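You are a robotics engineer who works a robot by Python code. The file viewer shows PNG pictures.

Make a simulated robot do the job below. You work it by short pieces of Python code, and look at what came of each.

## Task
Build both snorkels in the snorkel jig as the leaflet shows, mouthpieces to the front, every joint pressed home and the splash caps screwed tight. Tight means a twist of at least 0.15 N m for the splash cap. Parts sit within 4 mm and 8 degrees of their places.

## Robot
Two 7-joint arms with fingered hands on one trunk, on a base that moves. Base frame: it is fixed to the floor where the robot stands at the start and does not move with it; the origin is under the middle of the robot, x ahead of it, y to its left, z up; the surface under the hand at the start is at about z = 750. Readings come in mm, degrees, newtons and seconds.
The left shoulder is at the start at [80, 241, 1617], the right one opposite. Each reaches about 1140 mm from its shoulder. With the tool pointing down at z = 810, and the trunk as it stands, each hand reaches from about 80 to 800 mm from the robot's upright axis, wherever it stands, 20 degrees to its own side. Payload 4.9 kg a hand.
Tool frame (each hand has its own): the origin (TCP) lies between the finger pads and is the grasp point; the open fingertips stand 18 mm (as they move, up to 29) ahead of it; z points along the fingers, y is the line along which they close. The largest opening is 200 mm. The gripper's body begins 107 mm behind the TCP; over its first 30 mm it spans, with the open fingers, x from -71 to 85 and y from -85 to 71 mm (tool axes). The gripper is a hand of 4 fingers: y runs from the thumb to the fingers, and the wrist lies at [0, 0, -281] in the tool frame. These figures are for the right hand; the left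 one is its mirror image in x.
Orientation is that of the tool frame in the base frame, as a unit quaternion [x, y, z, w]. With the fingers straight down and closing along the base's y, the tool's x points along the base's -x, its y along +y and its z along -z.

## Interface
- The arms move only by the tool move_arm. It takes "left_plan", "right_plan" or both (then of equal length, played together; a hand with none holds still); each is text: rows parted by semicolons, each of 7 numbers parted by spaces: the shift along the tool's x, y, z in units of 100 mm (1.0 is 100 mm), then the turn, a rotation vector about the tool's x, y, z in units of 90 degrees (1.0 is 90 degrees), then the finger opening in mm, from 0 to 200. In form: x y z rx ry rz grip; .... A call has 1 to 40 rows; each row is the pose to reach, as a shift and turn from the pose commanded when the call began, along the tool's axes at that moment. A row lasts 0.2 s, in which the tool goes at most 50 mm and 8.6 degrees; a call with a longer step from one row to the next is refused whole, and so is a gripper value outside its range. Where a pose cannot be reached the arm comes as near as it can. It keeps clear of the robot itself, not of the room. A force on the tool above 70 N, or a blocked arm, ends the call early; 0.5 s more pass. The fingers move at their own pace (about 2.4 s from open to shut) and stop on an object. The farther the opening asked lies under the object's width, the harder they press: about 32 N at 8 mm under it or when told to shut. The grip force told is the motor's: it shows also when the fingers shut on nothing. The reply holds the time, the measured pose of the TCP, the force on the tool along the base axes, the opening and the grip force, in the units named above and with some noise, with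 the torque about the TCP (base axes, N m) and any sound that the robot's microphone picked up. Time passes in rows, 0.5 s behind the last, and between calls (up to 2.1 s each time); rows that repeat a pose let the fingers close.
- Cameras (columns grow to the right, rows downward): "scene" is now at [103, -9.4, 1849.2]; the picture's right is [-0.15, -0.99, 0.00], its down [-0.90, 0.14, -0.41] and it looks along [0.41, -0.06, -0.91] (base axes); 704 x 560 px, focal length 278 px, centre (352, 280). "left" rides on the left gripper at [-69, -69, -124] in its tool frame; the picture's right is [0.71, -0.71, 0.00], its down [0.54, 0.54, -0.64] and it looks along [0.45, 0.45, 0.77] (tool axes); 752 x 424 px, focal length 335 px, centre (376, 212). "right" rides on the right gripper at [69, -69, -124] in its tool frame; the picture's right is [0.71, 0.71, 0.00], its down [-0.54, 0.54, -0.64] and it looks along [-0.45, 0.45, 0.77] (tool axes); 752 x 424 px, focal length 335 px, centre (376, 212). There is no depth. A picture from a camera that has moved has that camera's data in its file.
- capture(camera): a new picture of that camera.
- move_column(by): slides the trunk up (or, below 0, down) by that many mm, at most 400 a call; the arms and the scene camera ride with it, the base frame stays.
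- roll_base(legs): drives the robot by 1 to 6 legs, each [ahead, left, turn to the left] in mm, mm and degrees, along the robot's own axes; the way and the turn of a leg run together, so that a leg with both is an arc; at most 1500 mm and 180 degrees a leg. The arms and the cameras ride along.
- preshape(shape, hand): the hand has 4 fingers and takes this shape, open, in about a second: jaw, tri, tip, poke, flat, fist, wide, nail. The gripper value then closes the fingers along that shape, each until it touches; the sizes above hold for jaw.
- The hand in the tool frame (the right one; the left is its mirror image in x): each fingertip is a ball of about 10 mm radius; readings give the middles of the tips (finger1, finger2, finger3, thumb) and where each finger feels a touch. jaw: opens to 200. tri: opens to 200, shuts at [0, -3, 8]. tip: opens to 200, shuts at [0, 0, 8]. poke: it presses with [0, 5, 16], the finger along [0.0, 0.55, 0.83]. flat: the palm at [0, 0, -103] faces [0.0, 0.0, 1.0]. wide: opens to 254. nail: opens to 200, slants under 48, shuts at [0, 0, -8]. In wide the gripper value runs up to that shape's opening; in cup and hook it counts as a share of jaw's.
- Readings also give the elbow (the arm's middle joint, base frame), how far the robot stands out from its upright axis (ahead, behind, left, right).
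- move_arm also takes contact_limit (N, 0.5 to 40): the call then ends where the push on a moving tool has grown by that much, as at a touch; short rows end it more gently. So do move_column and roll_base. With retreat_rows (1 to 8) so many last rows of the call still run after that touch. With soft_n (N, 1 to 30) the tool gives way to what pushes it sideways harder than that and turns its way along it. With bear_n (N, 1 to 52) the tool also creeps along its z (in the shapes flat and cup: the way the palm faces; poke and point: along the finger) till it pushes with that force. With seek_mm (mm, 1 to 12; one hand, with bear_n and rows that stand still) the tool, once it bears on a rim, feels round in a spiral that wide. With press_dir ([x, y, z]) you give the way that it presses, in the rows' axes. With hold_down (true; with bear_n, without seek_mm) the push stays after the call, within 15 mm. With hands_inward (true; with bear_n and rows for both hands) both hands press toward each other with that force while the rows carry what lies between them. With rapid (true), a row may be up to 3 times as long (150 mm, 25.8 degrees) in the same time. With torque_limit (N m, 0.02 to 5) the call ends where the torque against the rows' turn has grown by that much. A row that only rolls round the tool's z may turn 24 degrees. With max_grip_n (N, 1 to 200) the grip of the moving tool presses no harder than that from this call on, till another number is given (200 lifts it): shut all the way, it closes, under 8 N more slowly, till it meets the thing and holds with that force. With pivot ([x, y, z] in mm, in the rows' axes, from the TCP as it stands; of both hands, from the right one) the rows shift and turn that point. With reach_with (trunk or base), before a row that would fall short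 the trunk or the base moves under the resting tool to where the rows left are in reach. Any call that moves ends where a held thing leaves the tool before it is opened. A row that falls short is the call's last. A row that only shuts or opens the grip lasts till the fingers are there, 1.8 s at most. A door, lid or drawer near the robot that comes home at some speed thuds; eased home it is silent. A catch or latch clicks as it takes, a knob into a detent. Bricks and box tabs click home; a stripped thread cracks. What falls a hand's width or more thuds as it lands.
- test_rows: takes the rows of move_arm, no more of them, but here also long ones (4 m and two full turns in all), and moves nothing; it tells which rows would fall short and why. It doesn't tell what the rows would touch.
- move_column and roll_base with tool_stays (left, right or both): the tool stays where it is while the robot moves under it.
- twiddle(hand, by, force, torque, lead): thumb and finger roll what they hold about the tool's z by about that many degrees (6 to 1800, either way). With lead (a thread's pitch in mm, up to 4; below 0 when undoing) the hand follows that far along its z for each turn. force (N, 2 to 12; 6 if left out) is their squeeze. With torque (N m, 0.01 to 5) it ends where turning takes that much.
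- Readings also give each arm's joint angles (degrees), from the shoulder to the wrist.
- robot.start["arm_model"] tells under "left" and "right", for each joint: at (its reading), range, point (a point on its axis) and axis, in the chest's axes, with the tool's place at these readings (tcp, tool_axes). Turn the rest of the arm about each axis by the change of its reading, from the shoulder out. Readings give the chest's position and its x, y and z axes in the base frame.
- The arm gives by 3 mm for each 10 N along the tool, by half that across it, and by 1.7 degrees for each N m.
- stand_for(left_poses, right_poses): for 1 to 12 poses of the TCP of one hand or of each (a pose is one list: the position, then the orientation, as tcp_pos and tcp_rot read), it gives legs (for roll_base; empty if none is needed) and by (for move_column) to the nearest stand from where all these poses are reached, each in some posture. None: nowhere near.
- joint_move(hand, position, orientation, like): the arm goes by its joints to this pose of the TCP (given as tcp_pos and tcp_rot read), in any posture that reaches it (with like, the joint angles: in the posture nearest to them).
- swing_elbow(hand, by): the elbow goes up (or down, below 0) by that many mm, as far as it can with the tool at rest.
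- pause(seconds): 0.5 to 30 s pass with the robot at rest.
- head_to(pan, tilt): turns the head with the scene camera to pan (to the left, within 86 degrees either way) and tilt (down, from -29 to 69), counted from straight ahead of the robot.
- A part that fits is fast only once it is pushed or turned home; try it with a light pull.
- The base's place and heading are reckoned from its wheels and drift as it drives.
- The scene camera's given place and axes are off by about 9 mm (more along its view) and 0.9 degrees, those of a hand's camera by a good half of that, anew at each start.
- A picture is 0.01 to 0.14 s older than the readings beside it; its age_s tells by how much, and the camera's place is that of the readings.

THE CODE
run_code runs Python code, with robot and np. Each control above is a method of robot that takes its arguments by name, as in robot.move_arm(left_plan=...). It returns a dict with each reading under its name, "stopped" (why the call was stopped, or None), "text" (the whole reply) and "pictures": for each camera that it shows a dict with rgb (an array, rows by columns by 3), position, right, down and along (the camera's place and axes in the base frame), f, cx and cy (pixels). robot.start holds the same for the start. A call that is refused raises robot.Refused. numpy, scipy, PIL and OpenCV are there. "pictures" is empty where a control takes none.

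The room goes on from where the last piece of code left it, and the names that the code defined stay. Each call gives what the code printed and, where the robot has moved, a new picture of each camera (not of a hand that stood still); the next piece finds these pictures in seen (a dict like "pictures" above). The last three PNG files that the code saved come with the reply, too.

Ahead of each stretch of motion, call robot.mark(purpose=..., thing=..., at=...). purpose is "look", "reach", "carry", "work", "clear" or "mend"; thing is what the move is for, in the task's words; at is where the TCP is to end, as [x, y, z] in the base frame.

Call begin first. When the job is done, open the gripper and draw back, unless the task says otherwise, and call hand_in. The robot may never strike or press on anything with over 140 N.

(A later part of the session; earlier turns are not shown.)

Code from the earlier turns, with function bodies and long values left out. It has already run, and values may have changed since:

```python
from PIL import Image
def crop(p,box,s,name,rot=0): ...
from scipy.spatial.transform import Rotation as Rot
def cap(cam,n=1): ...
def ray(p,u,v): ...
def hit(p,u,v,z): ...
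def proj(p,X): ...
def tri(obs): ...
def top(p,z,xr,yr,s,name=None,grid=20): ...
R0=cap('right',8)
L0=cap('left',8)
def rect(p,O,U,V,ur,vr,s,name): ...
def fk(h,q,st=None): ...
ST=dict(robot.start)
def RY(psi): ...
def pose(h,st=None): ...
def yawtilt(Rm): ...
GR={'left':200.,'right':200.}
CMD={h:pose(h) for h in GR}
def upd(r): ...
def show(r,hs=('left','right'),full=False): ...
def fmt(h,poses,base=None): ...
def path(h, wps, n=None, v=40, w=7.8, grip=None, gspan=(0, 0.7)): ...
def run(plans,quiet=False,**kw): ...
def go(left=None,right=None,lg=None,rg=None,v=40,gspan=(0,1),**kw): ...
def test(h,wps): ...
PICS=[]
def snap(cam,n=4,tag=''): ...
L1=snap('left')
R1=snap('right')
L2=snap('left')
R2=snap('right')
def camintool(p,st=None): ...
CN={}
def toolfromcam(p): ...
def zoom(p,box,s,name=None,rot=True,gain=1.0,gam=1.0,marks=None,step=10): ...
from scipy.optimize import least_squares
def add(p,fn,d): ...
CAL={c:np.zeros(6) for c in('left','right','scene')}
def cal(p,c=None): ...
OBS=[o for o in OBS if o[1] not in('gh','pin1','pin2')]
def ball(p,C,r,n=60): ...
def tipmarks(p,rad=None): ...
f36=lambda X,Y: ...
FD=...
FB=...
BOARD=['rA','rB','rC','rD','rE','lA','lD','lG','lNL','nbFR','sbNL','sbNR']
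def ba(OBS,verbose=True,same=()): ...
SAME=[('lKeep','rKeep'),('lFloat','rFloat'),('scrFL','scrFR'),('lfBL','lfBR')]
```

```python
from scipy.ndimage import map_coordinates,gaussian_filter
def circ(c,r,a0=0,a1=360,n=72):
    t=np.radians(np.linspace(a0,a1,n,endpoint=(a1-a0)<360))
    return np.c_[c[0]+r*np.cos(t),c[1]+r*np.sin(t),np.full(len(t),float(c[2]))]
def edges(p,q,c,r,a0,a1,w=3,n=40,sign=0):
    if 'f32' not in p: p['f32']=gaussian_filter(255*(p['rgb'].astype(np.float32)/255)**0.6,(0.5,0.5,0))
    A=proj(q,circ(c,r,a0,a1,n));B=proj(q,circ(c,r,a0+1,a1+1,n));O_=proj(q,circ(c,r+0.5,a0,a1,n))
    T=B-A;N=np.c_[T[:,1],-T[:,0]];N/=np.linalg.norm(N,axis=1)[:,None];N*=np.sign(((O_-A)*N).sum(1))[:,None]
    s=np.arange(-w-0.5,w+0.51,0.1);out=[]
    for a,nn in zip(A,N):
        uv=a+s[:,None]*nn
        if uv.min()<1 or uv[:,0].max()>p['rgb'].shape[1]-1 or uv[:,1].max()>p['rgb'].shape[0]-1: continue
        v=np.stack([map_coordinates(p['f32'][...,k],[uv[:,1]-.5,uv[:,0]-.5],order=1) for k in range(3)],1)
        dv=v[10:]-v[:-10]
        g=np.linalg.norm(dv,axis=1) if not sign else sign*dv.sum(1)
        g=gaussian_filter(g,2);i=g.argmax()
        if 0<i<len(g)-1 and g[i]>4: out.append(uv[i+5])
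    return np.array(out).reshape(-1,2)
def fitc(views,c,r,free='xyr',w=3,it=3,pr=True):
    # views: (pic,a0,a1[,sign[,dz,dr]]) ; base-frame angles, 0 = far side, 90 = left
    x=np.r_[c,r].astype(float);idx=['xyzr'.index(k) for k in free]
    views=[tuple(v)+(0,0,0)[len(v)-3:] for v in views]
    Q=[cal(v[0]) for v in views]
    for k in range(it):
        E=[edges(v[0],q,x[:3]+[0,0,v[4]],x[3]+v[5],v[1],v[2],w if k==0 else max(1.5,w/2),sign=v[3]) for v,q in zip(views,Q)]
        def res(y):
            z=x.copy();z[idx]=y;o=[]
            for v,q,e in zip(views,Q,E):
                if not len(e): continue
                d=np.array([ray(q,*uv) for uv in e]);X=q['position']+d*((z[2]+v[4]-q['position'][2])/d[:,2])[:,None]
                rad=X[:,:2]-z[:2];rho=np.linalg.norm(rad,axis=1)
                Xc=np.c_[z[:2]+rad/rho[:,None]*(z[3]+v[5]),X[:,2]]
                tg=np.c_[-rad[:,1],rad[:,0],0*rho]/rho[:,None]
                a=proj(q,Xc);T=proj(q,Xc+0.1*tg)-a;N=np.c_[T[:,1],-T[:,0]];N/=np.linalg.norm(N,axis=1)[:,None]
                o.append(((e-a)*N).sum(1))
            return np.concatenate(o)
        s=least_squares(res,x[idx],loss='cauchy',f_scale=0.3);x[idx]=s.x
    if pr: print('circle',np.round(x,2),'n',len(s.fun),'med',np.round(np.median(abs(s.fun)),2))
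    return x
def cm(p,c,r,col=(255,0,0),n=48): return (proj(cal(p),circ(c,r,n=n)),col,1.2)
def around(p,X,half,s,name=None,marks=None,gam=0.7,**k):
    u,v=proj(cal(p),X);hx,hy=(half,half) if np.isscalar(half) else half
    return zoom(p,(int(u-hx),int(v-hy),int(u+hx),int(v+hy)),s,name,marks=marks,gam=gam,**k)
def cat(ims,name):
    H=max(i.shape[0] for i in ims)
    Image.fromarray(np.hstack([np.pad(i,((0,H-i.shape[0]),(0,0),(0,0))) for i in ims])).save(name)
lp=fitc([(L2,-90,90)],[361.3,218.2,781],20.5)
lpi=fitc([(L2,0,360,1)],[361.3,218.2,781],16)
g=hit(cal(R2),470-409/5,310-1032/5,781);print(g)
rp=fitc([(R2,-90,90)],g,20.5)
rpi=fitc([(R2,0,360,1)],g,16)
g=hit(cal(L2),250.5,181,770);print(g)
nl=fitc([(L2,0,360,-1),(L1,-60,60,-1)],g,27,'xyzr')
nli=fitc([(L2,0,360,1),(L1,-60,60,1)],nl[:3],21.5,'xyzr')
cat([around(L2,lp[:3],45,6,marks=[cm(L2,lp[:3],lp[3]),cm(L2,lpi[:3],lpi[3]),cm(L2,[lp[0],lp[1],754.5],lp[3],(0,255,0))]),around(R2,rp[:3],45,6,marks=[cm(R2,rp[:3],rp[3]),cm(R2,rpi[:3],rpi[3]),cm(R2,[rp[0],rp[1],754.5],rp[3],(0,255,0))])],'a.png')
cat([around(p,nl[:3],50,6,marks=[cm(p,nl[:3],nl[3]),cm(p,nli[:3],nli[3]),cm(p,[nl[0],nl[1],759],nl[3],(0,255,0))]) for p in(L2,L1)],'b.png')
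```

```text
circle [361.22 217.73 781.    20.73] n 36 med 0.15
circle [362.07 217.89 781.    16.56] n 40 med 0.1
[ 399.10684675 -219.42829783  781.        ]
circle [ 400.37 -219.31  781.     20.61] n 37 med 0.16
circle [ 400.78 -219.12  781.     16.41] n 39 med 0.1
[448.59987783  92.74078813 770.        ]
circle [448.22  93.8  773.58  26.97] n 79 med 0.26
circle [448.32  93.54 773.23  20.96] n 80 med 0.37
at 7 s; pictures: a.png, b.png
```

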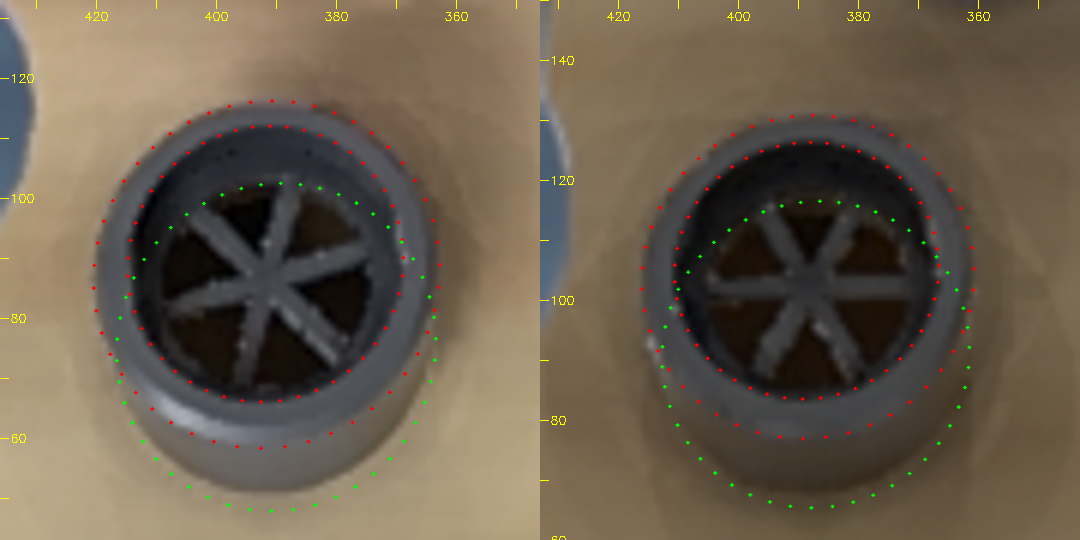

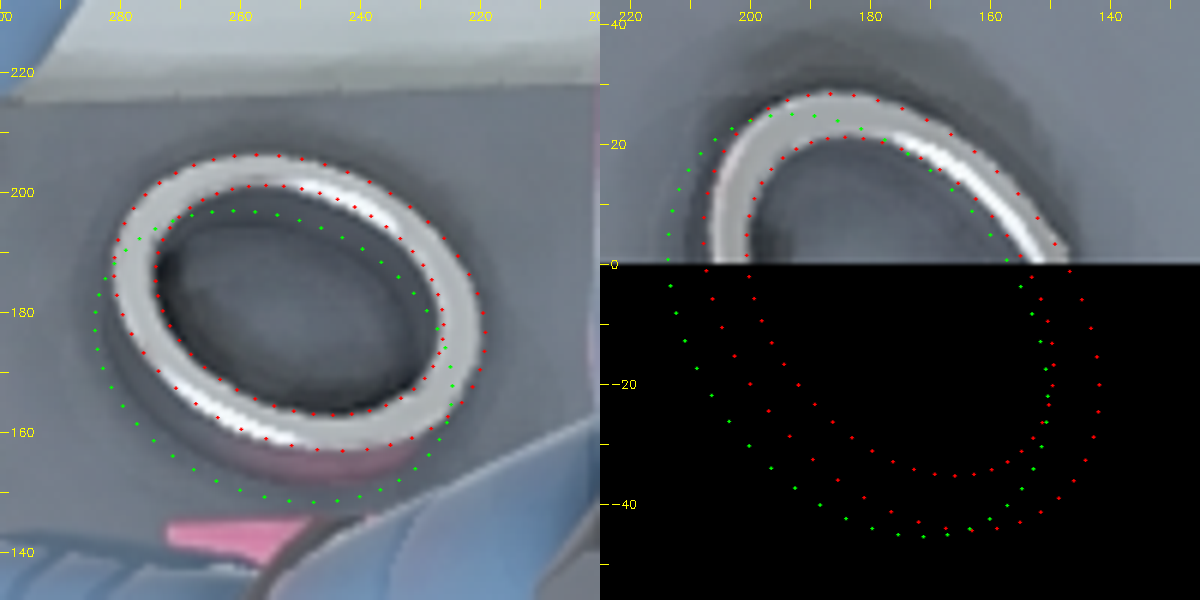

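```python
def meas(h):
    p=robot.capture(camera=h)['pictures'][h];p['cam']=h
    return toolfromcam(p)
def sync(hs=('left','right')):
    for h in hs: CMD[h]=meas(h)
def show(r,hs=('left','right'),full=False):
    print('t',r.get('t'),'stopped:',r.get('stopped'),'chest',r.get('chest position'))
    for h in hs:
        p,Rm=meas(h)
        print(h,'pos',np.round(p,1),'rpy',yawtilt(Rm).tolist(),'F',r.get(h+'_force'),'T',r.get(h+'_ft_torque'),'w',r.get(h+'_gripper_width'),'g',r.get(h+'_grasp_force'))
        print('   tips',r.get(h+'_fingertips'),'elbow',r.get(h+'_elbow'),'q',r.get(h+'_joint angles'))
    known=set(robot.start.keys())
    for k,v in r.items():
        if k not in known and 'joints allow' not in k: print('  *',k,v)
    if full: print(r['text'])
def run(plans,quiet=False,**kw):
    args={h+'_plan':fmt(h,ps) for h,ps in plans.items()}
    r=upd(robot.move_arm(**args,**kw))
    for h,ps in plans.items():
        GR[h]=ps[-1][2];m=meas(h)
        if r['stopped'] or any(k in kw for k in('bear_n','soft_n')): CMD[h]=m
        else:
            CMD[h]=(np.array(ps[-1][0],float),ps[-1][1])
            if not quiet: print(h,'err',np.round(m[0]-CMD[h][0],1))
    if not quiet: show(r,tuple(plans))
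    return r
sync()
robot.mark(purpose='reach',thing='purge caps',at=[361.5,218,825])
r=go(left=[((361.5,218,825),-130)],right=[((400,-219.3,825),-57)],lg=58,rg=58)
L3=snap('left');R3=snap('right')
lpi=fitc([(L2,0,360,1),(L3,0,360,1)],lpi[:3],16.5,'xyzr',w=5)
rpi=fitc([(R2,0,360,1),(R3,0,360,1)],rpi[:3],16.5,'xyzr',w=5)
cat([around(p,c[:3],55,6,marks=[cm(p,c[:3],c[3]),cm(p,c[:3],20.6),cm(p,[c[0],c[1],754.5],20.6,(0,255,0))]) for p,c in((L3,lpi),(R3,rpi))],'a.png')
```

```text
left err [-0.8  0.6  0.2]
right err [-2.1  2.   0.1]
t 7.8 stopped: None chest [1.0, 0.2, 1616.0]
left pos [360.7 218.6 825.2] rpy [-0.12, -0.25, -130.01] F [0.1, -0.3, 0.0] T [0.01, 0.0, 0.0] w 57.3 g 0.1
   tips [[-36.8, 0.1, 7.9], [0.1, 37.6, 7.9], [35.9, -0.3, 8.3], [0.3, -36.8, 7.5]] elbow [-41.5, 278.1, 1185.1] q [-14.6, -21.7, 6.3, 106.3, 2.5, -85.0, -31.4]
right pos [ 397.9 -217.3  825.1] rpy [0.09, -0.3, -56.93] F [0.4, -0.6, 0.7] T [-0.01, -0.03, -0.01] w 56.5 g 0.0
   tips [[36.2, 0.1, 7.5], [0.4, 37.1, 8.1], [-36.1, 0.1, 7.8], [0.2, -37.8, 7.7]] elbow [-12.0, -221.8, 1176.7] q [7.7, -17.4, -8.4, 103.1, -2.8, -85.5, -32.5]
pic 9 left 
pic 10 right 
circle [363.93 218.31 775.9   17.01] n 80 med 0.11
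circle [ 403.1  -218.85  775.19   16.96] n 79 med 0.19
at 8 s; pictures: scene, right, left, a.png
```

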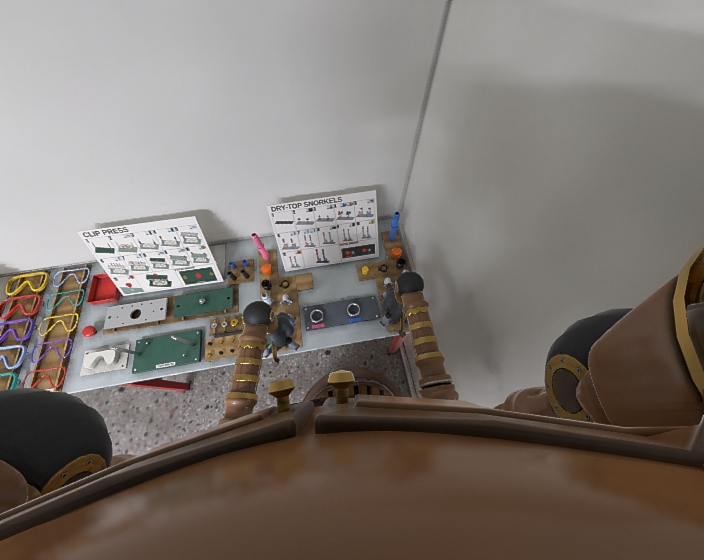

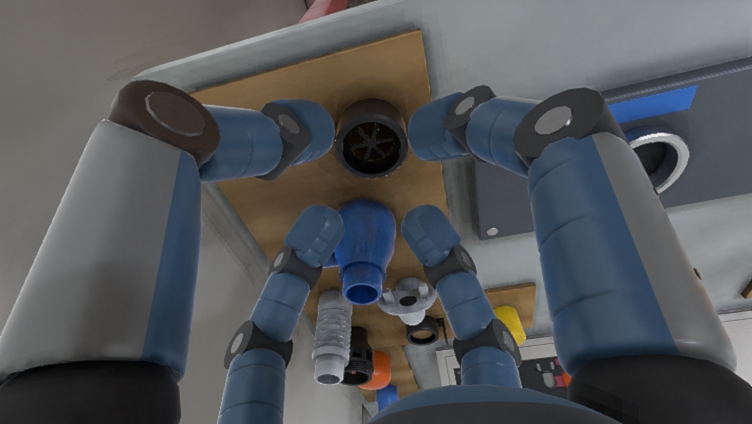

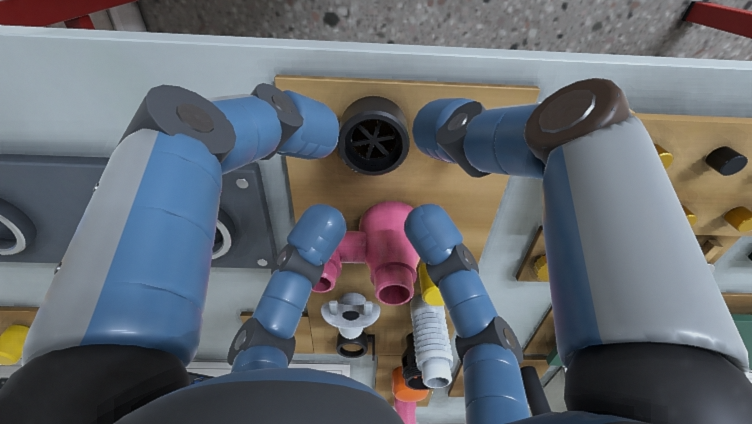

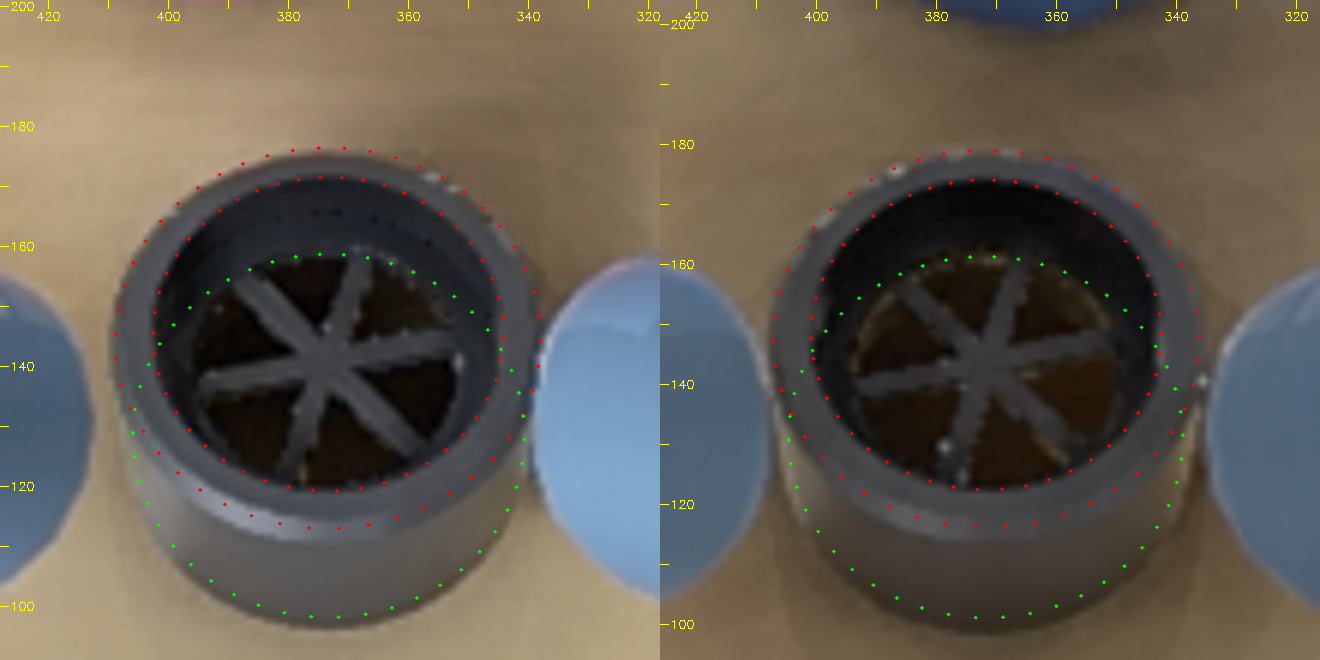

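```python
for P2,P3,c in((L2,L3,lpi),(R2,R3,rpi)):
    b=fitc([(P2,110,250),(P3,110,250)],[c[0],c[1],754],21,'zr',w=3)
    o=fitc([(P2,-80,80),(P3,-70,70)],[c[0],c[1],774.5],21,'zr',w=3)
print(tri([(cal(L2),391.5,86),(cal(L3),374,140.7)]),tri([(cal(R2),388.2,102.3),(cal(R3),371.3,142.7)]))
g=hit(cal(R3),656,162,772);print(g)
nr=fitc([(R3,-150,30,-1)],[g[0],g[1],772],27.2,'xy',w=8)
print(proj(cal(R2),nr[:3]),proj(cal(L2),nr[:3]),proj(cal(L1),nr[:3]),proj(cal(L3),nr[:3]))
cat([around(p,nr[:3],50,4,marks=[cm(p,nr[:3],nr[3]),cm(p,nr[:3],21.5),cm(p,[nr[0],nr[1],762],nr[3],(0,255,0))]) for p in(R3,R2,L3)],'b.png')
cat([around(p,nl[:3],50,4,marks=[cm(p,nl[:3],nl[3]),cm(p,nl[:3],21.5),cm(p,[nl[0],nl[1],762],nl[3],(0,255,0))]) for p in(R2,L2,L3)],'c.png')
cat([zoom(L3,(290,190,470,400),4,gam=0.8),zoom(R3,(290,190,470,400),4,gam=0.7)],'a.png')
```

```text
circle [363.93 218.31 752.84  21.15] n 79 med 0.19
circle [363.93 218.31 774.03  21.22] n 71 med 0.21
circle [ 403.1  -218.85  752.48   21.41] n 75 med 0.22
circle [ 403.1  -218.85  773.02   21.45] n 76 med 0.25
(array([363.18335156, 218.4880039 , 769.7718308 ]), [array([0.3, 0. ]), array([-0.3, -0.1])]) (array([ 403.63681378, -218.93296479,  766.45044447]), [array([-0.3, -0.4]), array([0.4, 0.4])])
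[449.58826238 -50.67395288 772.        ]
circle [449.89 -49.5  772.    27.2 ] n 21 med 1.11
[582.01995246 156.93497379] [ 92.11158555 184.20063011] [14.15104586 -4.23471068] [-15.51561995 224.41041607]
at 8 s; pictures: b.png, c.png, a.png
```

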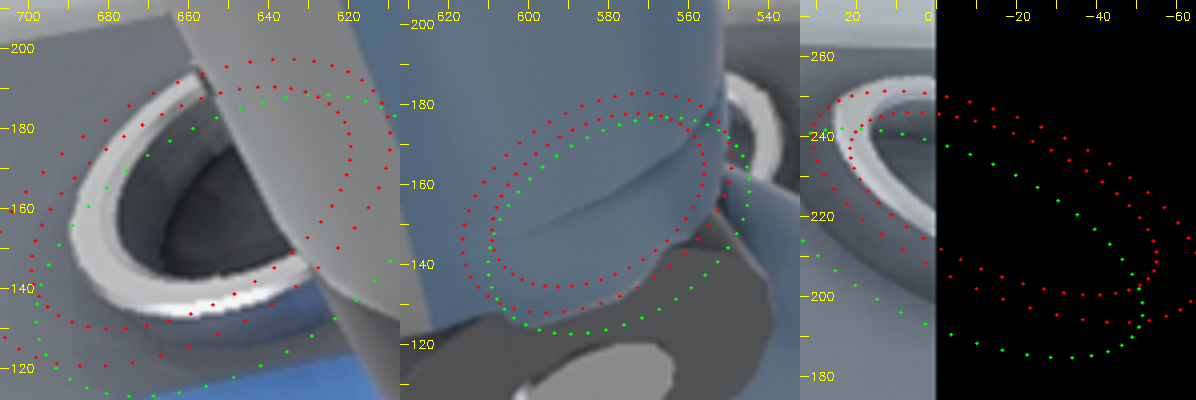

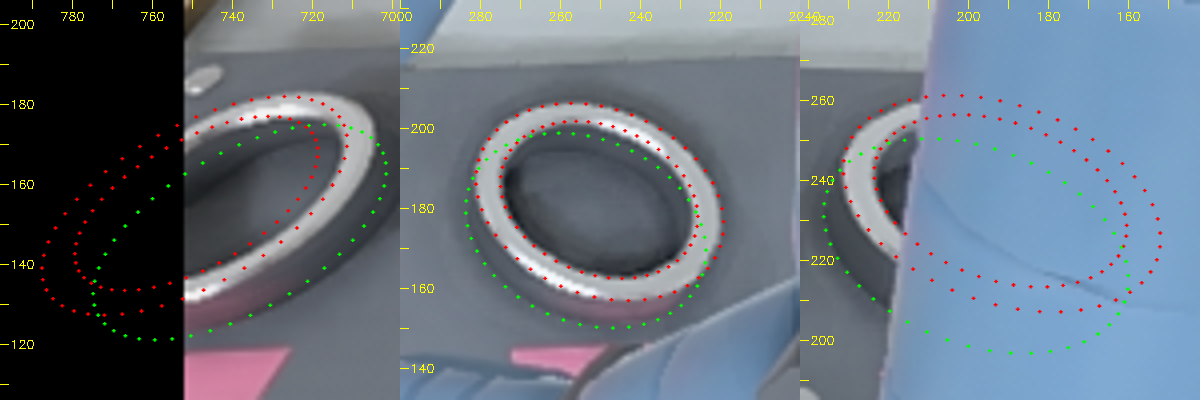

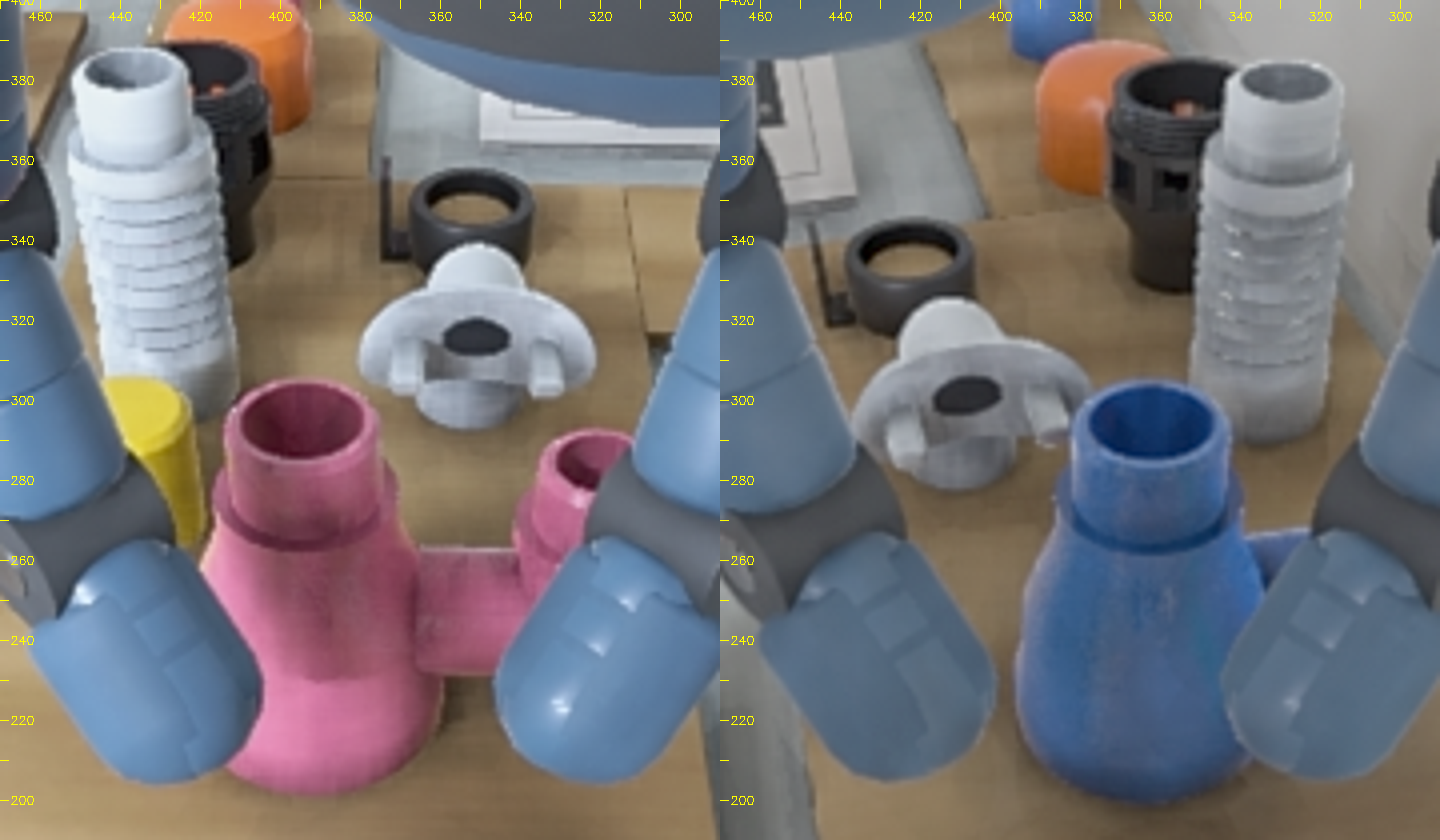

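```python
nr=fitc([(R3,20,190,-1),(R2,-70,-20,-1),(L1,-60,40,-1)],[454,-56,771.5],27.2,'xy',w=5)
def rim(views,c,ro,ri,free='xyz',w=3):
    v=[]
    for p,a,b in views: v+=[(p,a,b,-1,0,0),(p,a,b,1,0,ri-ro)]
    return fitc(v,c,ro,free,w=w)
nr=rim([(R3,30,190),(R2,-70,-25),(L1,-50,40)],nr[:3],27.2,21.3)
nr2=rim([(R3,30,190),(R2,-70,-25)],nr[:3],27.2,21.3)
nl=rim([(L2,0,360),(L1,-50,50),(R2,-150,0),(L3,20,90)],nl[:3],27.2,21.3)
nl2=rim([(L2,0,360),(L1,-50,50),(L3,20,90)],nl[:3],27.2,21.3)
cat([around(p,nr[:3],50,4,marks=[cm(p,nr[:3],nr[3]),cm(p,nr[:3],21.3),cm(p,[nr[0],nr[1],760],nr[3],(0,255,0))]) for p in(R3,R2,L3)],'b.png')
cat([around(p,nl[:3],50,4,marks=[cm(p,nl[:3],nl[3]),cm(p,nl[:3],21.3),cm(p,[nl[0],nl[1],760],nl[3],(0,255,0))]) for p in(R2,L2,L3)],'c.png')
```

```text
circle [456.07 -58.43 771.5   27.2 ] n 109 med 0.61
circle [455.75 -59.05 772.29  27.2 ] n 196 med 0.37
circle [454.65 -60.25 773.71  27.2 ] n 151 med 0.29
circle [448.42  93.09 772.15  27.2 ] n 255 med 0.31
circle [448.3   93.16 772.37  27.2 ] n 226 med 0.3
at 8 s; pictures: b.png, c.png
```

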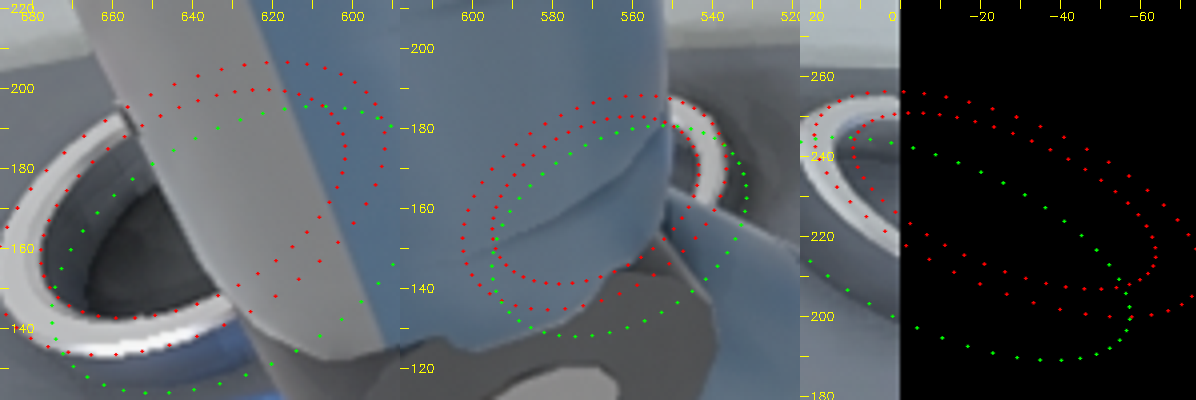

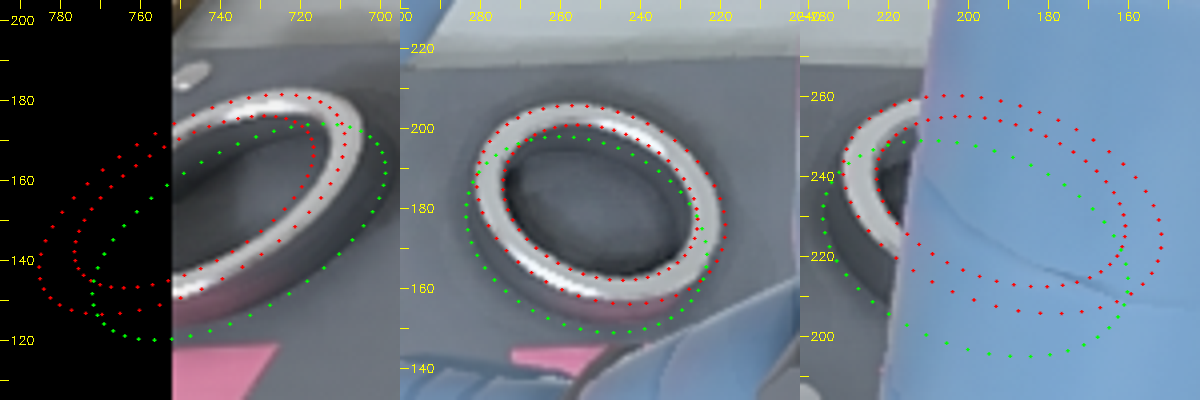

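```python
robot.mark(purpose='reach',thing='purge caps',at=[363.9,218.3,778.5])
r=go(left=[((363.9,218.3,800),-130),((363.9,218.3,778.5),-130)],right=[((403.2,-218.9,800),-57),((403.2,-218.9,778.5),-57)],v=15)
L4=snap('left');R4=snap('right')
a=fitc([(L4,0,360,1)],lpi[:3],17,'xyz');b=fitc([(R4,0,360,1)],rpi[:3],17,'xyz')
a=fitc([(L4,0,360,1),(L3,0,360,1),(L2,0,360,1)],lpi[:3],17,'xyzr');b=fitc([(R4,0,360,1),(R3,0,360,1),(R2,0,360,1)],rpi[:3],17,'xyzr')
cat([around(p,c[:3],80,4,marks=[cm(p,c[:3],c[3])]) for p,c in((L4,a),(R4,b))],'a.png')
```

```text
left err [-0.9 -0.1  0.1]
right err [-0.8  2.   2. ]
t 9.2 stopped: None chest [1.3, 0.1, 1616.0]
left pos [363.  218.2 778.6] rpy [-0.13, -0.14, -130.05] F [0.1, 0.0, 0.1] T [0.03, 0.0, -0.01] w 57.6 g 0.0
   tips [[-38.4, 0.4, 7.8], [-0.2, 38.9, 8.6], [37.4, 0.1, 7.9], [-0.4, -38.3, 7.9]] elbow [-29.0, 274.2, 1182.3] q [-14.7, -20.0, 6.3, 98.6, 2.3, -78.9, -31.7]
right pos [ 402.4 -216.9  780.5] rpy [0.11, -0.28, -56.92] F [-0.7, 0.2, 0.0] T [0.01, -0.01, 0.01] w 57.9 g 0.1
   tips [[37.6, 0.1, 7.7], [0.7, 37.8, 8.3], [-37.7, -0.5, 8.2], [-0.1, -38.9, 7.4]] elbow [-1.3, -225.9, 1176.2] q [7.5, -15.6, -8.4, 95.2, -2.5, -79.4, -32.1]
pic 11 left 
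pic 12 right 
circle [363.07 217.84 776.57  17.  ] n 39 med 0.19
circle [ 402.99 -219.15  777.79   17.  ] n 38 med 0.12
circle [364.37 218.22 774.86  17.08] n 118 med 0.21
circle [ 403.19 -218.83  775.05   16.96] n 92 med 0.2
at 9 s; pictures: scene, right, left, a.png
```

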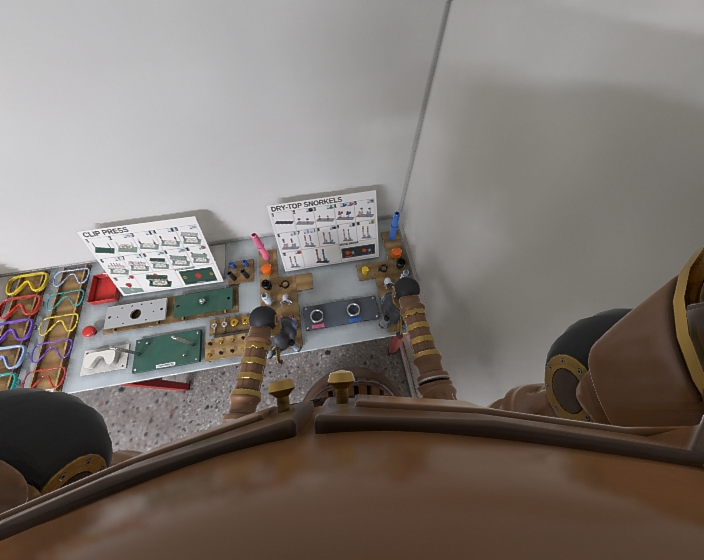

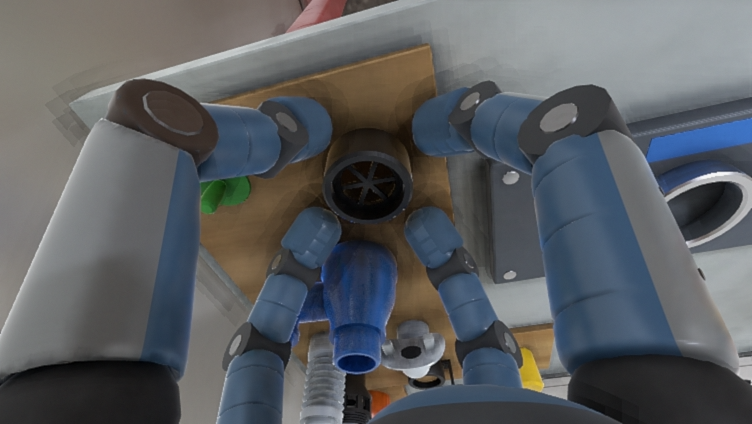

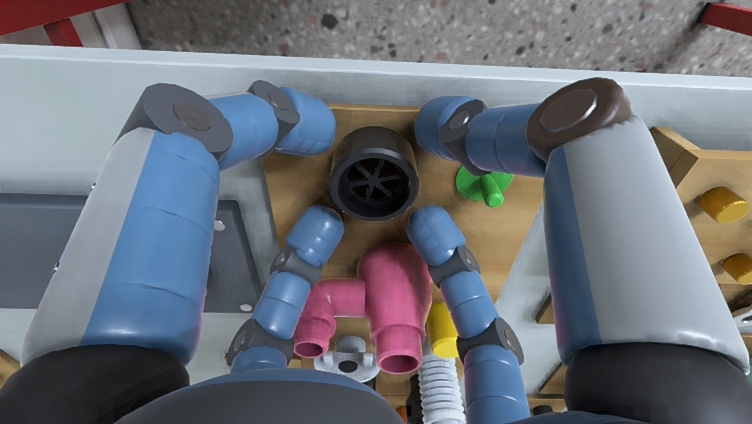

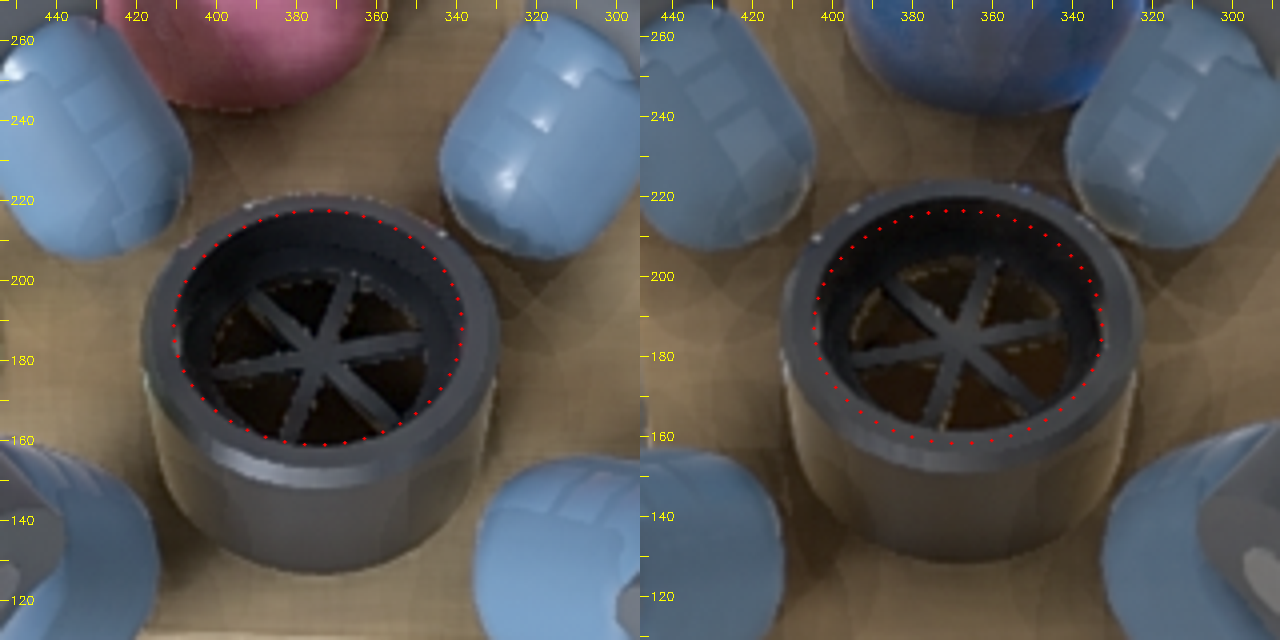

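```python
def withpose(p,t,Rm):
    q=dict(p);tc,C=CN[p['cam']];M=Rm@C
    q['position']=np.array(t)+Rm@tc;q['right'],q['down'],q['along']=M.T
    return q
cm2={'left':(np.array([366.9,204.6,897.8]),toolfromcam(L2)[1]),'right':(np.array([393.3,-231.6,900.6]),toolfromcam(R2)[1])}
for h,ps,cs,c0 in(('left',(L2,L3,L4),[cm2['left'],((361.5,218,825),RY(-130)),((363.9,218.3,778.5),RY(-130))],lpi),('right',(R2,R3,R4),[cm2['right'],((400,-219.3,825),RY(-57)),((403.2,-218.9,778.5),RY(-57))],rpi)):
    for p,c in zip(ps,cs):
        a=fitc([(p,0,360,1)],c0[:3],17,'xyz',w=4,pr=False)
        b=fitc([(withpose(p,*c),0,360,1)],c0[:3],17,'xyz',w=4,pr=False)
        b2=fitc([(withpose(p,*c),0,360,1)],np.r_[c0[:2],775.5],17,'xy',w=4,pr=False)
        a2=fitc([(p,0,360,1)],np.r_[c0[:2],775.5],17,'xy',w=4,pr=False)
        print(h,'cam',np.round(a[:3],1),np.round(a2[:2],1),'cmd',np.round(b[:3],1),np.round(b2[:2],1),'tcp read',p['st'][h+'_tcp_pos'],yawtilt(pose(h,p['st'])[1]),'fk',np.round(fk(h,p['st'][h+'_joint angles'],p['st'])[0],1))
```

```text
left cam [364.4 218.3 774.6] [364.1 218.2] cmd [364.4 218.2 774.7] [364.1 218.2] tcp read [365.2, 203.6, 899.0] [ 1.5000e-01  6.0000e-02 -1.3508e+02] fk [360.6 204.4 899.5]
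left cam [363.6 218.3 776.5] [364.1 218.4] cmd [364.6 217.9 776.6] [365.1 217.9] tcp read [360.1, 217.9, 825.2] [  -0.25   -0.26 -129.94] fk [356.  217.7 826.8]
left cam [363.1 217.8 776.6] [363.9 217.9] cmd [363.9 218.  776.6] [364.7 218. ] tcp read [362.5, 218.0, 779.8] [  -0.25   -0.26 -129.94] fk [359.  217.6 781. ]
right cam [ 404.3 -218.7  772.4] [ 403.  -218.9] cmd [ 404.3 -218.7  772.5] [ 403.1 -218.9] tcp read [393.2, -231.4, 901.6] [ -0.15   0.06 -44.67] fk [ 387.9 -231.   901.6]
right cam [ 402.9 -218.8  775.5] [ 402.9 -218.8] cmd [ 405.  -220.7  775.1] [ 404.8 -220.6] tcp read [397.9, -217.3, 826.2] [  0.16  -0.3  -56.82] fk [ 394.1 -218.5  826.8]
right cam [ 403.  -219.2  777.8] [ 404.7 -219.3] cmd [ 403.9 -221.1  775.5] [ 404.  -221.2] tcp read [401.6, -216.5, 780.1] [  0.16  -0.3  -56.82] fk [ 398.  -217.   780.9]
at 9 s; pictures: none, as the robot has not moved
```

```python
def meas(h):
    p=robot.capture(camera=h)['pictures'][h];p['cam']=h
    t,Rm=toolfromcam(p);t2,_=pose(h)
    return (t+t2)/2,Rm
def snap(cam,n=4,tag=''):
    ps=[robot.capture(camera=cam)['pictures'][cam] for i in range(n)]
    p=dict(ps[-1]); p['rgb']=np.clip(np.mean([q['rgb'].astype(np.float32) for q in ps],0)+0.5,0,255).astype(np.uint8)
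    p['cam']=cam;p['tag']=tag;p['st']=dict(ST)
    if cam!='scene':
        t,Rm=toolfromcam(p);p=withpose(p,(t+pose(cam)[0])/2,Rm)
    PICS.append(p);return p
def shift(h,d,g=None,n=1):
    p,Rm=CMD[h];g=GR[h] if g is None else g
    return [(p+np.array(d,float)*(i+1)/n,Rm,g) for i in range(n)]
def tipc(h,st=None):
    tp=np.array((st or ST)[h+'_fingertips']);return np.round([(tp[0,0]+tp[2,0])/2,(tp[1,1]+tp[3,1])/2,tp[:,2].mean()],2)
robot.mark(purpose='reach',thing='purge caps',at=[364,218.2,778.5])
a=shift('left',(0.8,0,0),46);b=shift('right',(0.8,-2,0),46)
r=run({'left':a+[(a[0][0],a[0][1],30)]*2,'right':b+[(b[0][0],b[0][1],30)]*2},max_grip_n=20)
print(r['text'])
L5=snap('left');R5=snap('right')
print(tipc('left'),tipc('right'))
```

```text
left err [-1.5 -0.1  1.3]
right err [-2.7  2.2  0.7]
t 10.4 stopped: None chest [1.3, 0.1, 1616.0]
left pos [363.2 218.2 779.8] rpy [-0.1, -0.25, -130.03] F [0.6, -0.4, -0.3] T [0.0, 0.02, 0.02] w 40.3 g 20.0
   tips [[-26.5, 0.0, 6.7], [-0.5, 27.9, 6.3], [26.5, 0.5, 6.5], [0.2, -26.4, 6.7]] elbow [-30.3, 274.2, 1180.3] q [-14.7, -20.0, 6.3, 98.6, 2.3, -79.0, -31.8]
right pos [ 401.3 -218.7  779.2] rpy [0.11, -0.39, -56.81] F [-0.1, -1.1, 0.4] T [0.02, -0.01, -0.01] w 40.5 g 20.3
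   tips [[27.4, -0.6, 7.2], [-0.2, 27.4, 7.0], [-26.4, 0.2, 6.6], [-0.4, -27.0, 7.6]] elbow [1.8, -223.7, 1177.0] q [7.6, -15.6, -8.2, 95.1, -2.5, -79.3, -32.4]
  * left_mean force [-0.24, 0.69, -0.18]
  * left_touch [[-21.4, -0.2, 6.2], [-0.4, 21.2, 5.6], [20.6, -0.3, 6.3], [0.3, -19.6, 5.7]]
  * right_mean force [-0.07, -0.31, -0.14]
  * right_touch [[21.6, -0.8, 5.8], [-1.0, 21.0, 6.1], [-21.1, -0.9, 5.9], [0.5, -21.1, 5.5]]
t: 10.4
left_tcp_pos: [363.2, 218.7, 780.1]
left_tcp_rot: [0.906, 0.423, -0.003, -0.001]
left_force: [0.6, -0.4, -0.3]
left_mean force: [-0.24, 0.69, -0.18]
left_ft_torque: [0.0, 0.02, 0.02]
left_gripper_width: 40.3
left_grasp_force: 20.0
left_shape: jaw
left_fingertips: [[-26.5, 0.0, 6.7], [-0.5, 27.9, 6.3], [26.5, 0.5, 6.5], [0.2, -26.4, 6.7]]
left_touch: [[-21.4, -0.2, 6.2], [-0.4, 21.2, 5.6], [20.6, -0.3, 6.3], [0.3, -19.6, 5.7]]
left_joint angles: [-14.7, -20.0, 6.3, 98.6, 2.3, -79.0, -31.8]
left_elbow: [-30.3, 274.2, 1180.3]
right_tcp_pos: [401.3, -219.0, 779.5]
right_tcp_rot: [0.476, 0.88, 0.0, 0.003]
right_force: [-0.1, -1.1, 0.4]
right_mean force: [-0.07, -0.31, -0.14]
right_ft_torque: [0.02, -0.01, -0.01]
right_gripper_width: 40.5
right_grasp_force: 20.3
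right_shape: jaw
right_fingertips: [[27.4, -0.6, 7.2], [-0.2, 27.4, 7.0], [-26.4, 0.2, 6.6], [-0.4, -27.0, 7.6]]
right_touch: [[21.6, -0.8, 5.8], [-1.0, 21.0, 6.1], [-21.1, -0.9, 5.9], [0.5, -21.1, 5.5]]
right_joint angles: [7.6, -15.6, -8.2, 95.1, -2.5, -79.3, -32.4]
right_elbow: [1.8, -223.7, 1177.0]
left joints allow a turn about the tool's z of: [190.0, -120.0]
right joints allow a turn about the tool's z of: [260.0, -150.0]
trunk travel left (down, up): [-634.0, 206.0]
robot x, y, heading: [-6.0, 2.3, 0.2]
stands out: [476.0, 300.0, 337.0, 329.0]
chest position: [1.3, 0.1, 1616.0]
chest axes: [[1.0, 0.0, -0.0014], [0.0, 1.0, -0.0001], [0.0014, 0.0001, 1.0]]
head pan, tilt: [-8.7, 65.4]
[0.   0.75 6.55] [0.5 0.2 7.1]
at 10 s; pictures: scene, right, left
```

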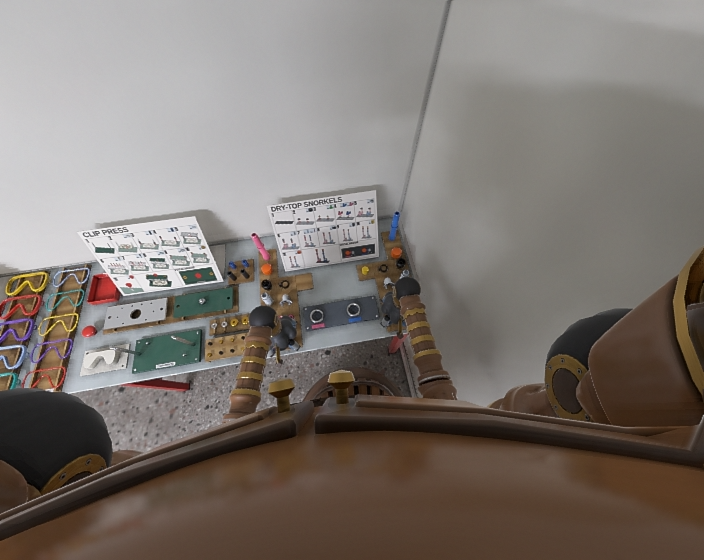

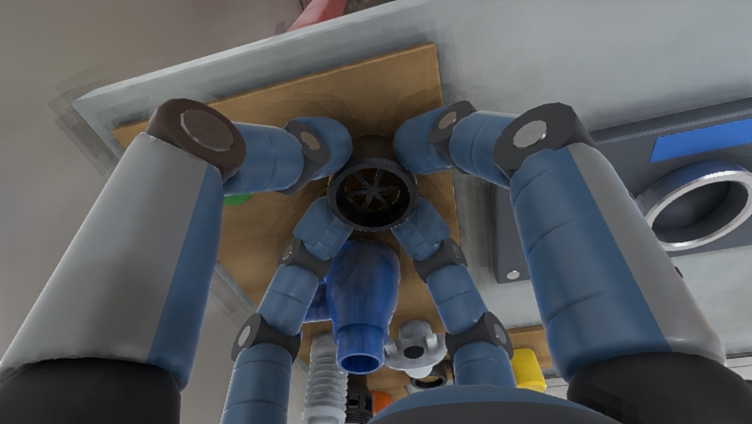

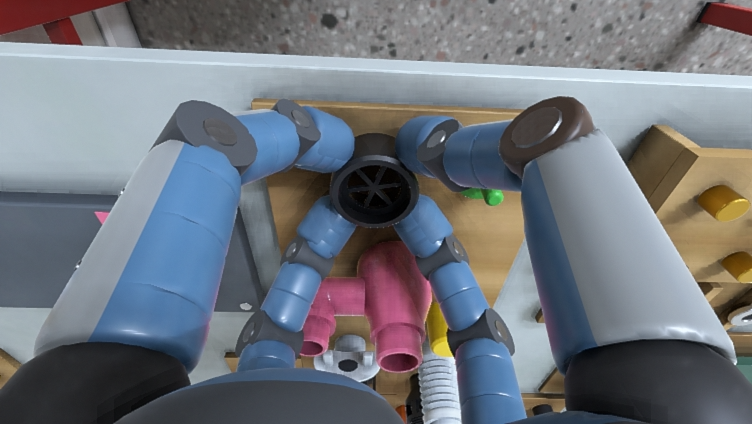

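```python
def intool(p,X):
    t,Rm=toolfromcam(p);return np.round(Rm.T@(np.array(X[:3])-t),2)
a=fitc([(L5,0,360,1)],[363.5,218.2,776],17,'xyz');b=fitc([(R5,0,360,1)],[402,-219,776],17,'xyz')
print(intool(L5,a),intool(R5,b))
robot.mark(purpose='carry',thing='purge cap',at=[449,92,825])
r=go(left=[((364.7,216,808),-130),((385,140,832),-130),((449.5,92,825),-130)],right=[((404,-220,808),-57),((415,-170,835),-50)],v=32)
L6=snap('left');R6=snap('right')
cat([around(L6,[449,92,780],70,6,marks=[cm(L6,[449,92,770],27.2),cm(L6,[449,92,770],21.5)])],'a.png')
```

```text
circle [363.66 218.24 775.37  17.  ] n 9 med 0.07
circle [ 405.82 -219.56  771.79   17.  ] n 19 med 0.3
[0.31 0.36 4.41] [-3.15  3.24  7.44]
left err [-0.9 -0.6  0.7]
right err [-1.7  1.7  1.7]
t 12.5 stopped: None chest [2.9, -0.4, 1616.3]
left pos [448.6  91.4 825.7] rpy [-0.28, -0.22, -129.96] F [0.1, -0.4, 0.1] T [0.01, -0.03, 0.0] w 40.0 g 19.9
   tips [[-26.5, 0.0, 6.7], [-0.5, 27.9, 6.3], [26.5, 0.5, 6.5], [0.2, -26.4, 6.7]] elbow [64.9, 240.5, 1169.1] q [-17.5, -7.1, -3.9, 94.5, -0.4, -87.7, -18.6]
right pos [ 413.3 -168.3  836.7] rpy [-0.03, -0.13, -50.15] F [0.2, 0.1, 0.1] T [0.01, -0.02, -0.01] w 39.9 g 19.7
   tips [[27.4, -0.6, 7.2], [-0.2, 27.4, 7.0], [-27.3, -0.2, 5.8], [-0.4, -27.0, 7.6]] elbow [0.7, -225.7, 1175.6] q [4.2, -15.0, -12.4, 102.6, -3.3, -87.9, -31.9]
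  * left_touch [[-20.7, 0.0, 6.3], [-0.3, 21.2, 5.7], [21.4, 0.3, 5.0], [0.0, -20.6, 5.5]]
  * right_touch [[21.5, -0.3, 5.5], [0.7, 20.7, 6.1], [-21.0, -0.8, 6.8], [0.0, -20.9, 5.4]]
at 12 s; pictures: scene, right, left, a.png
```

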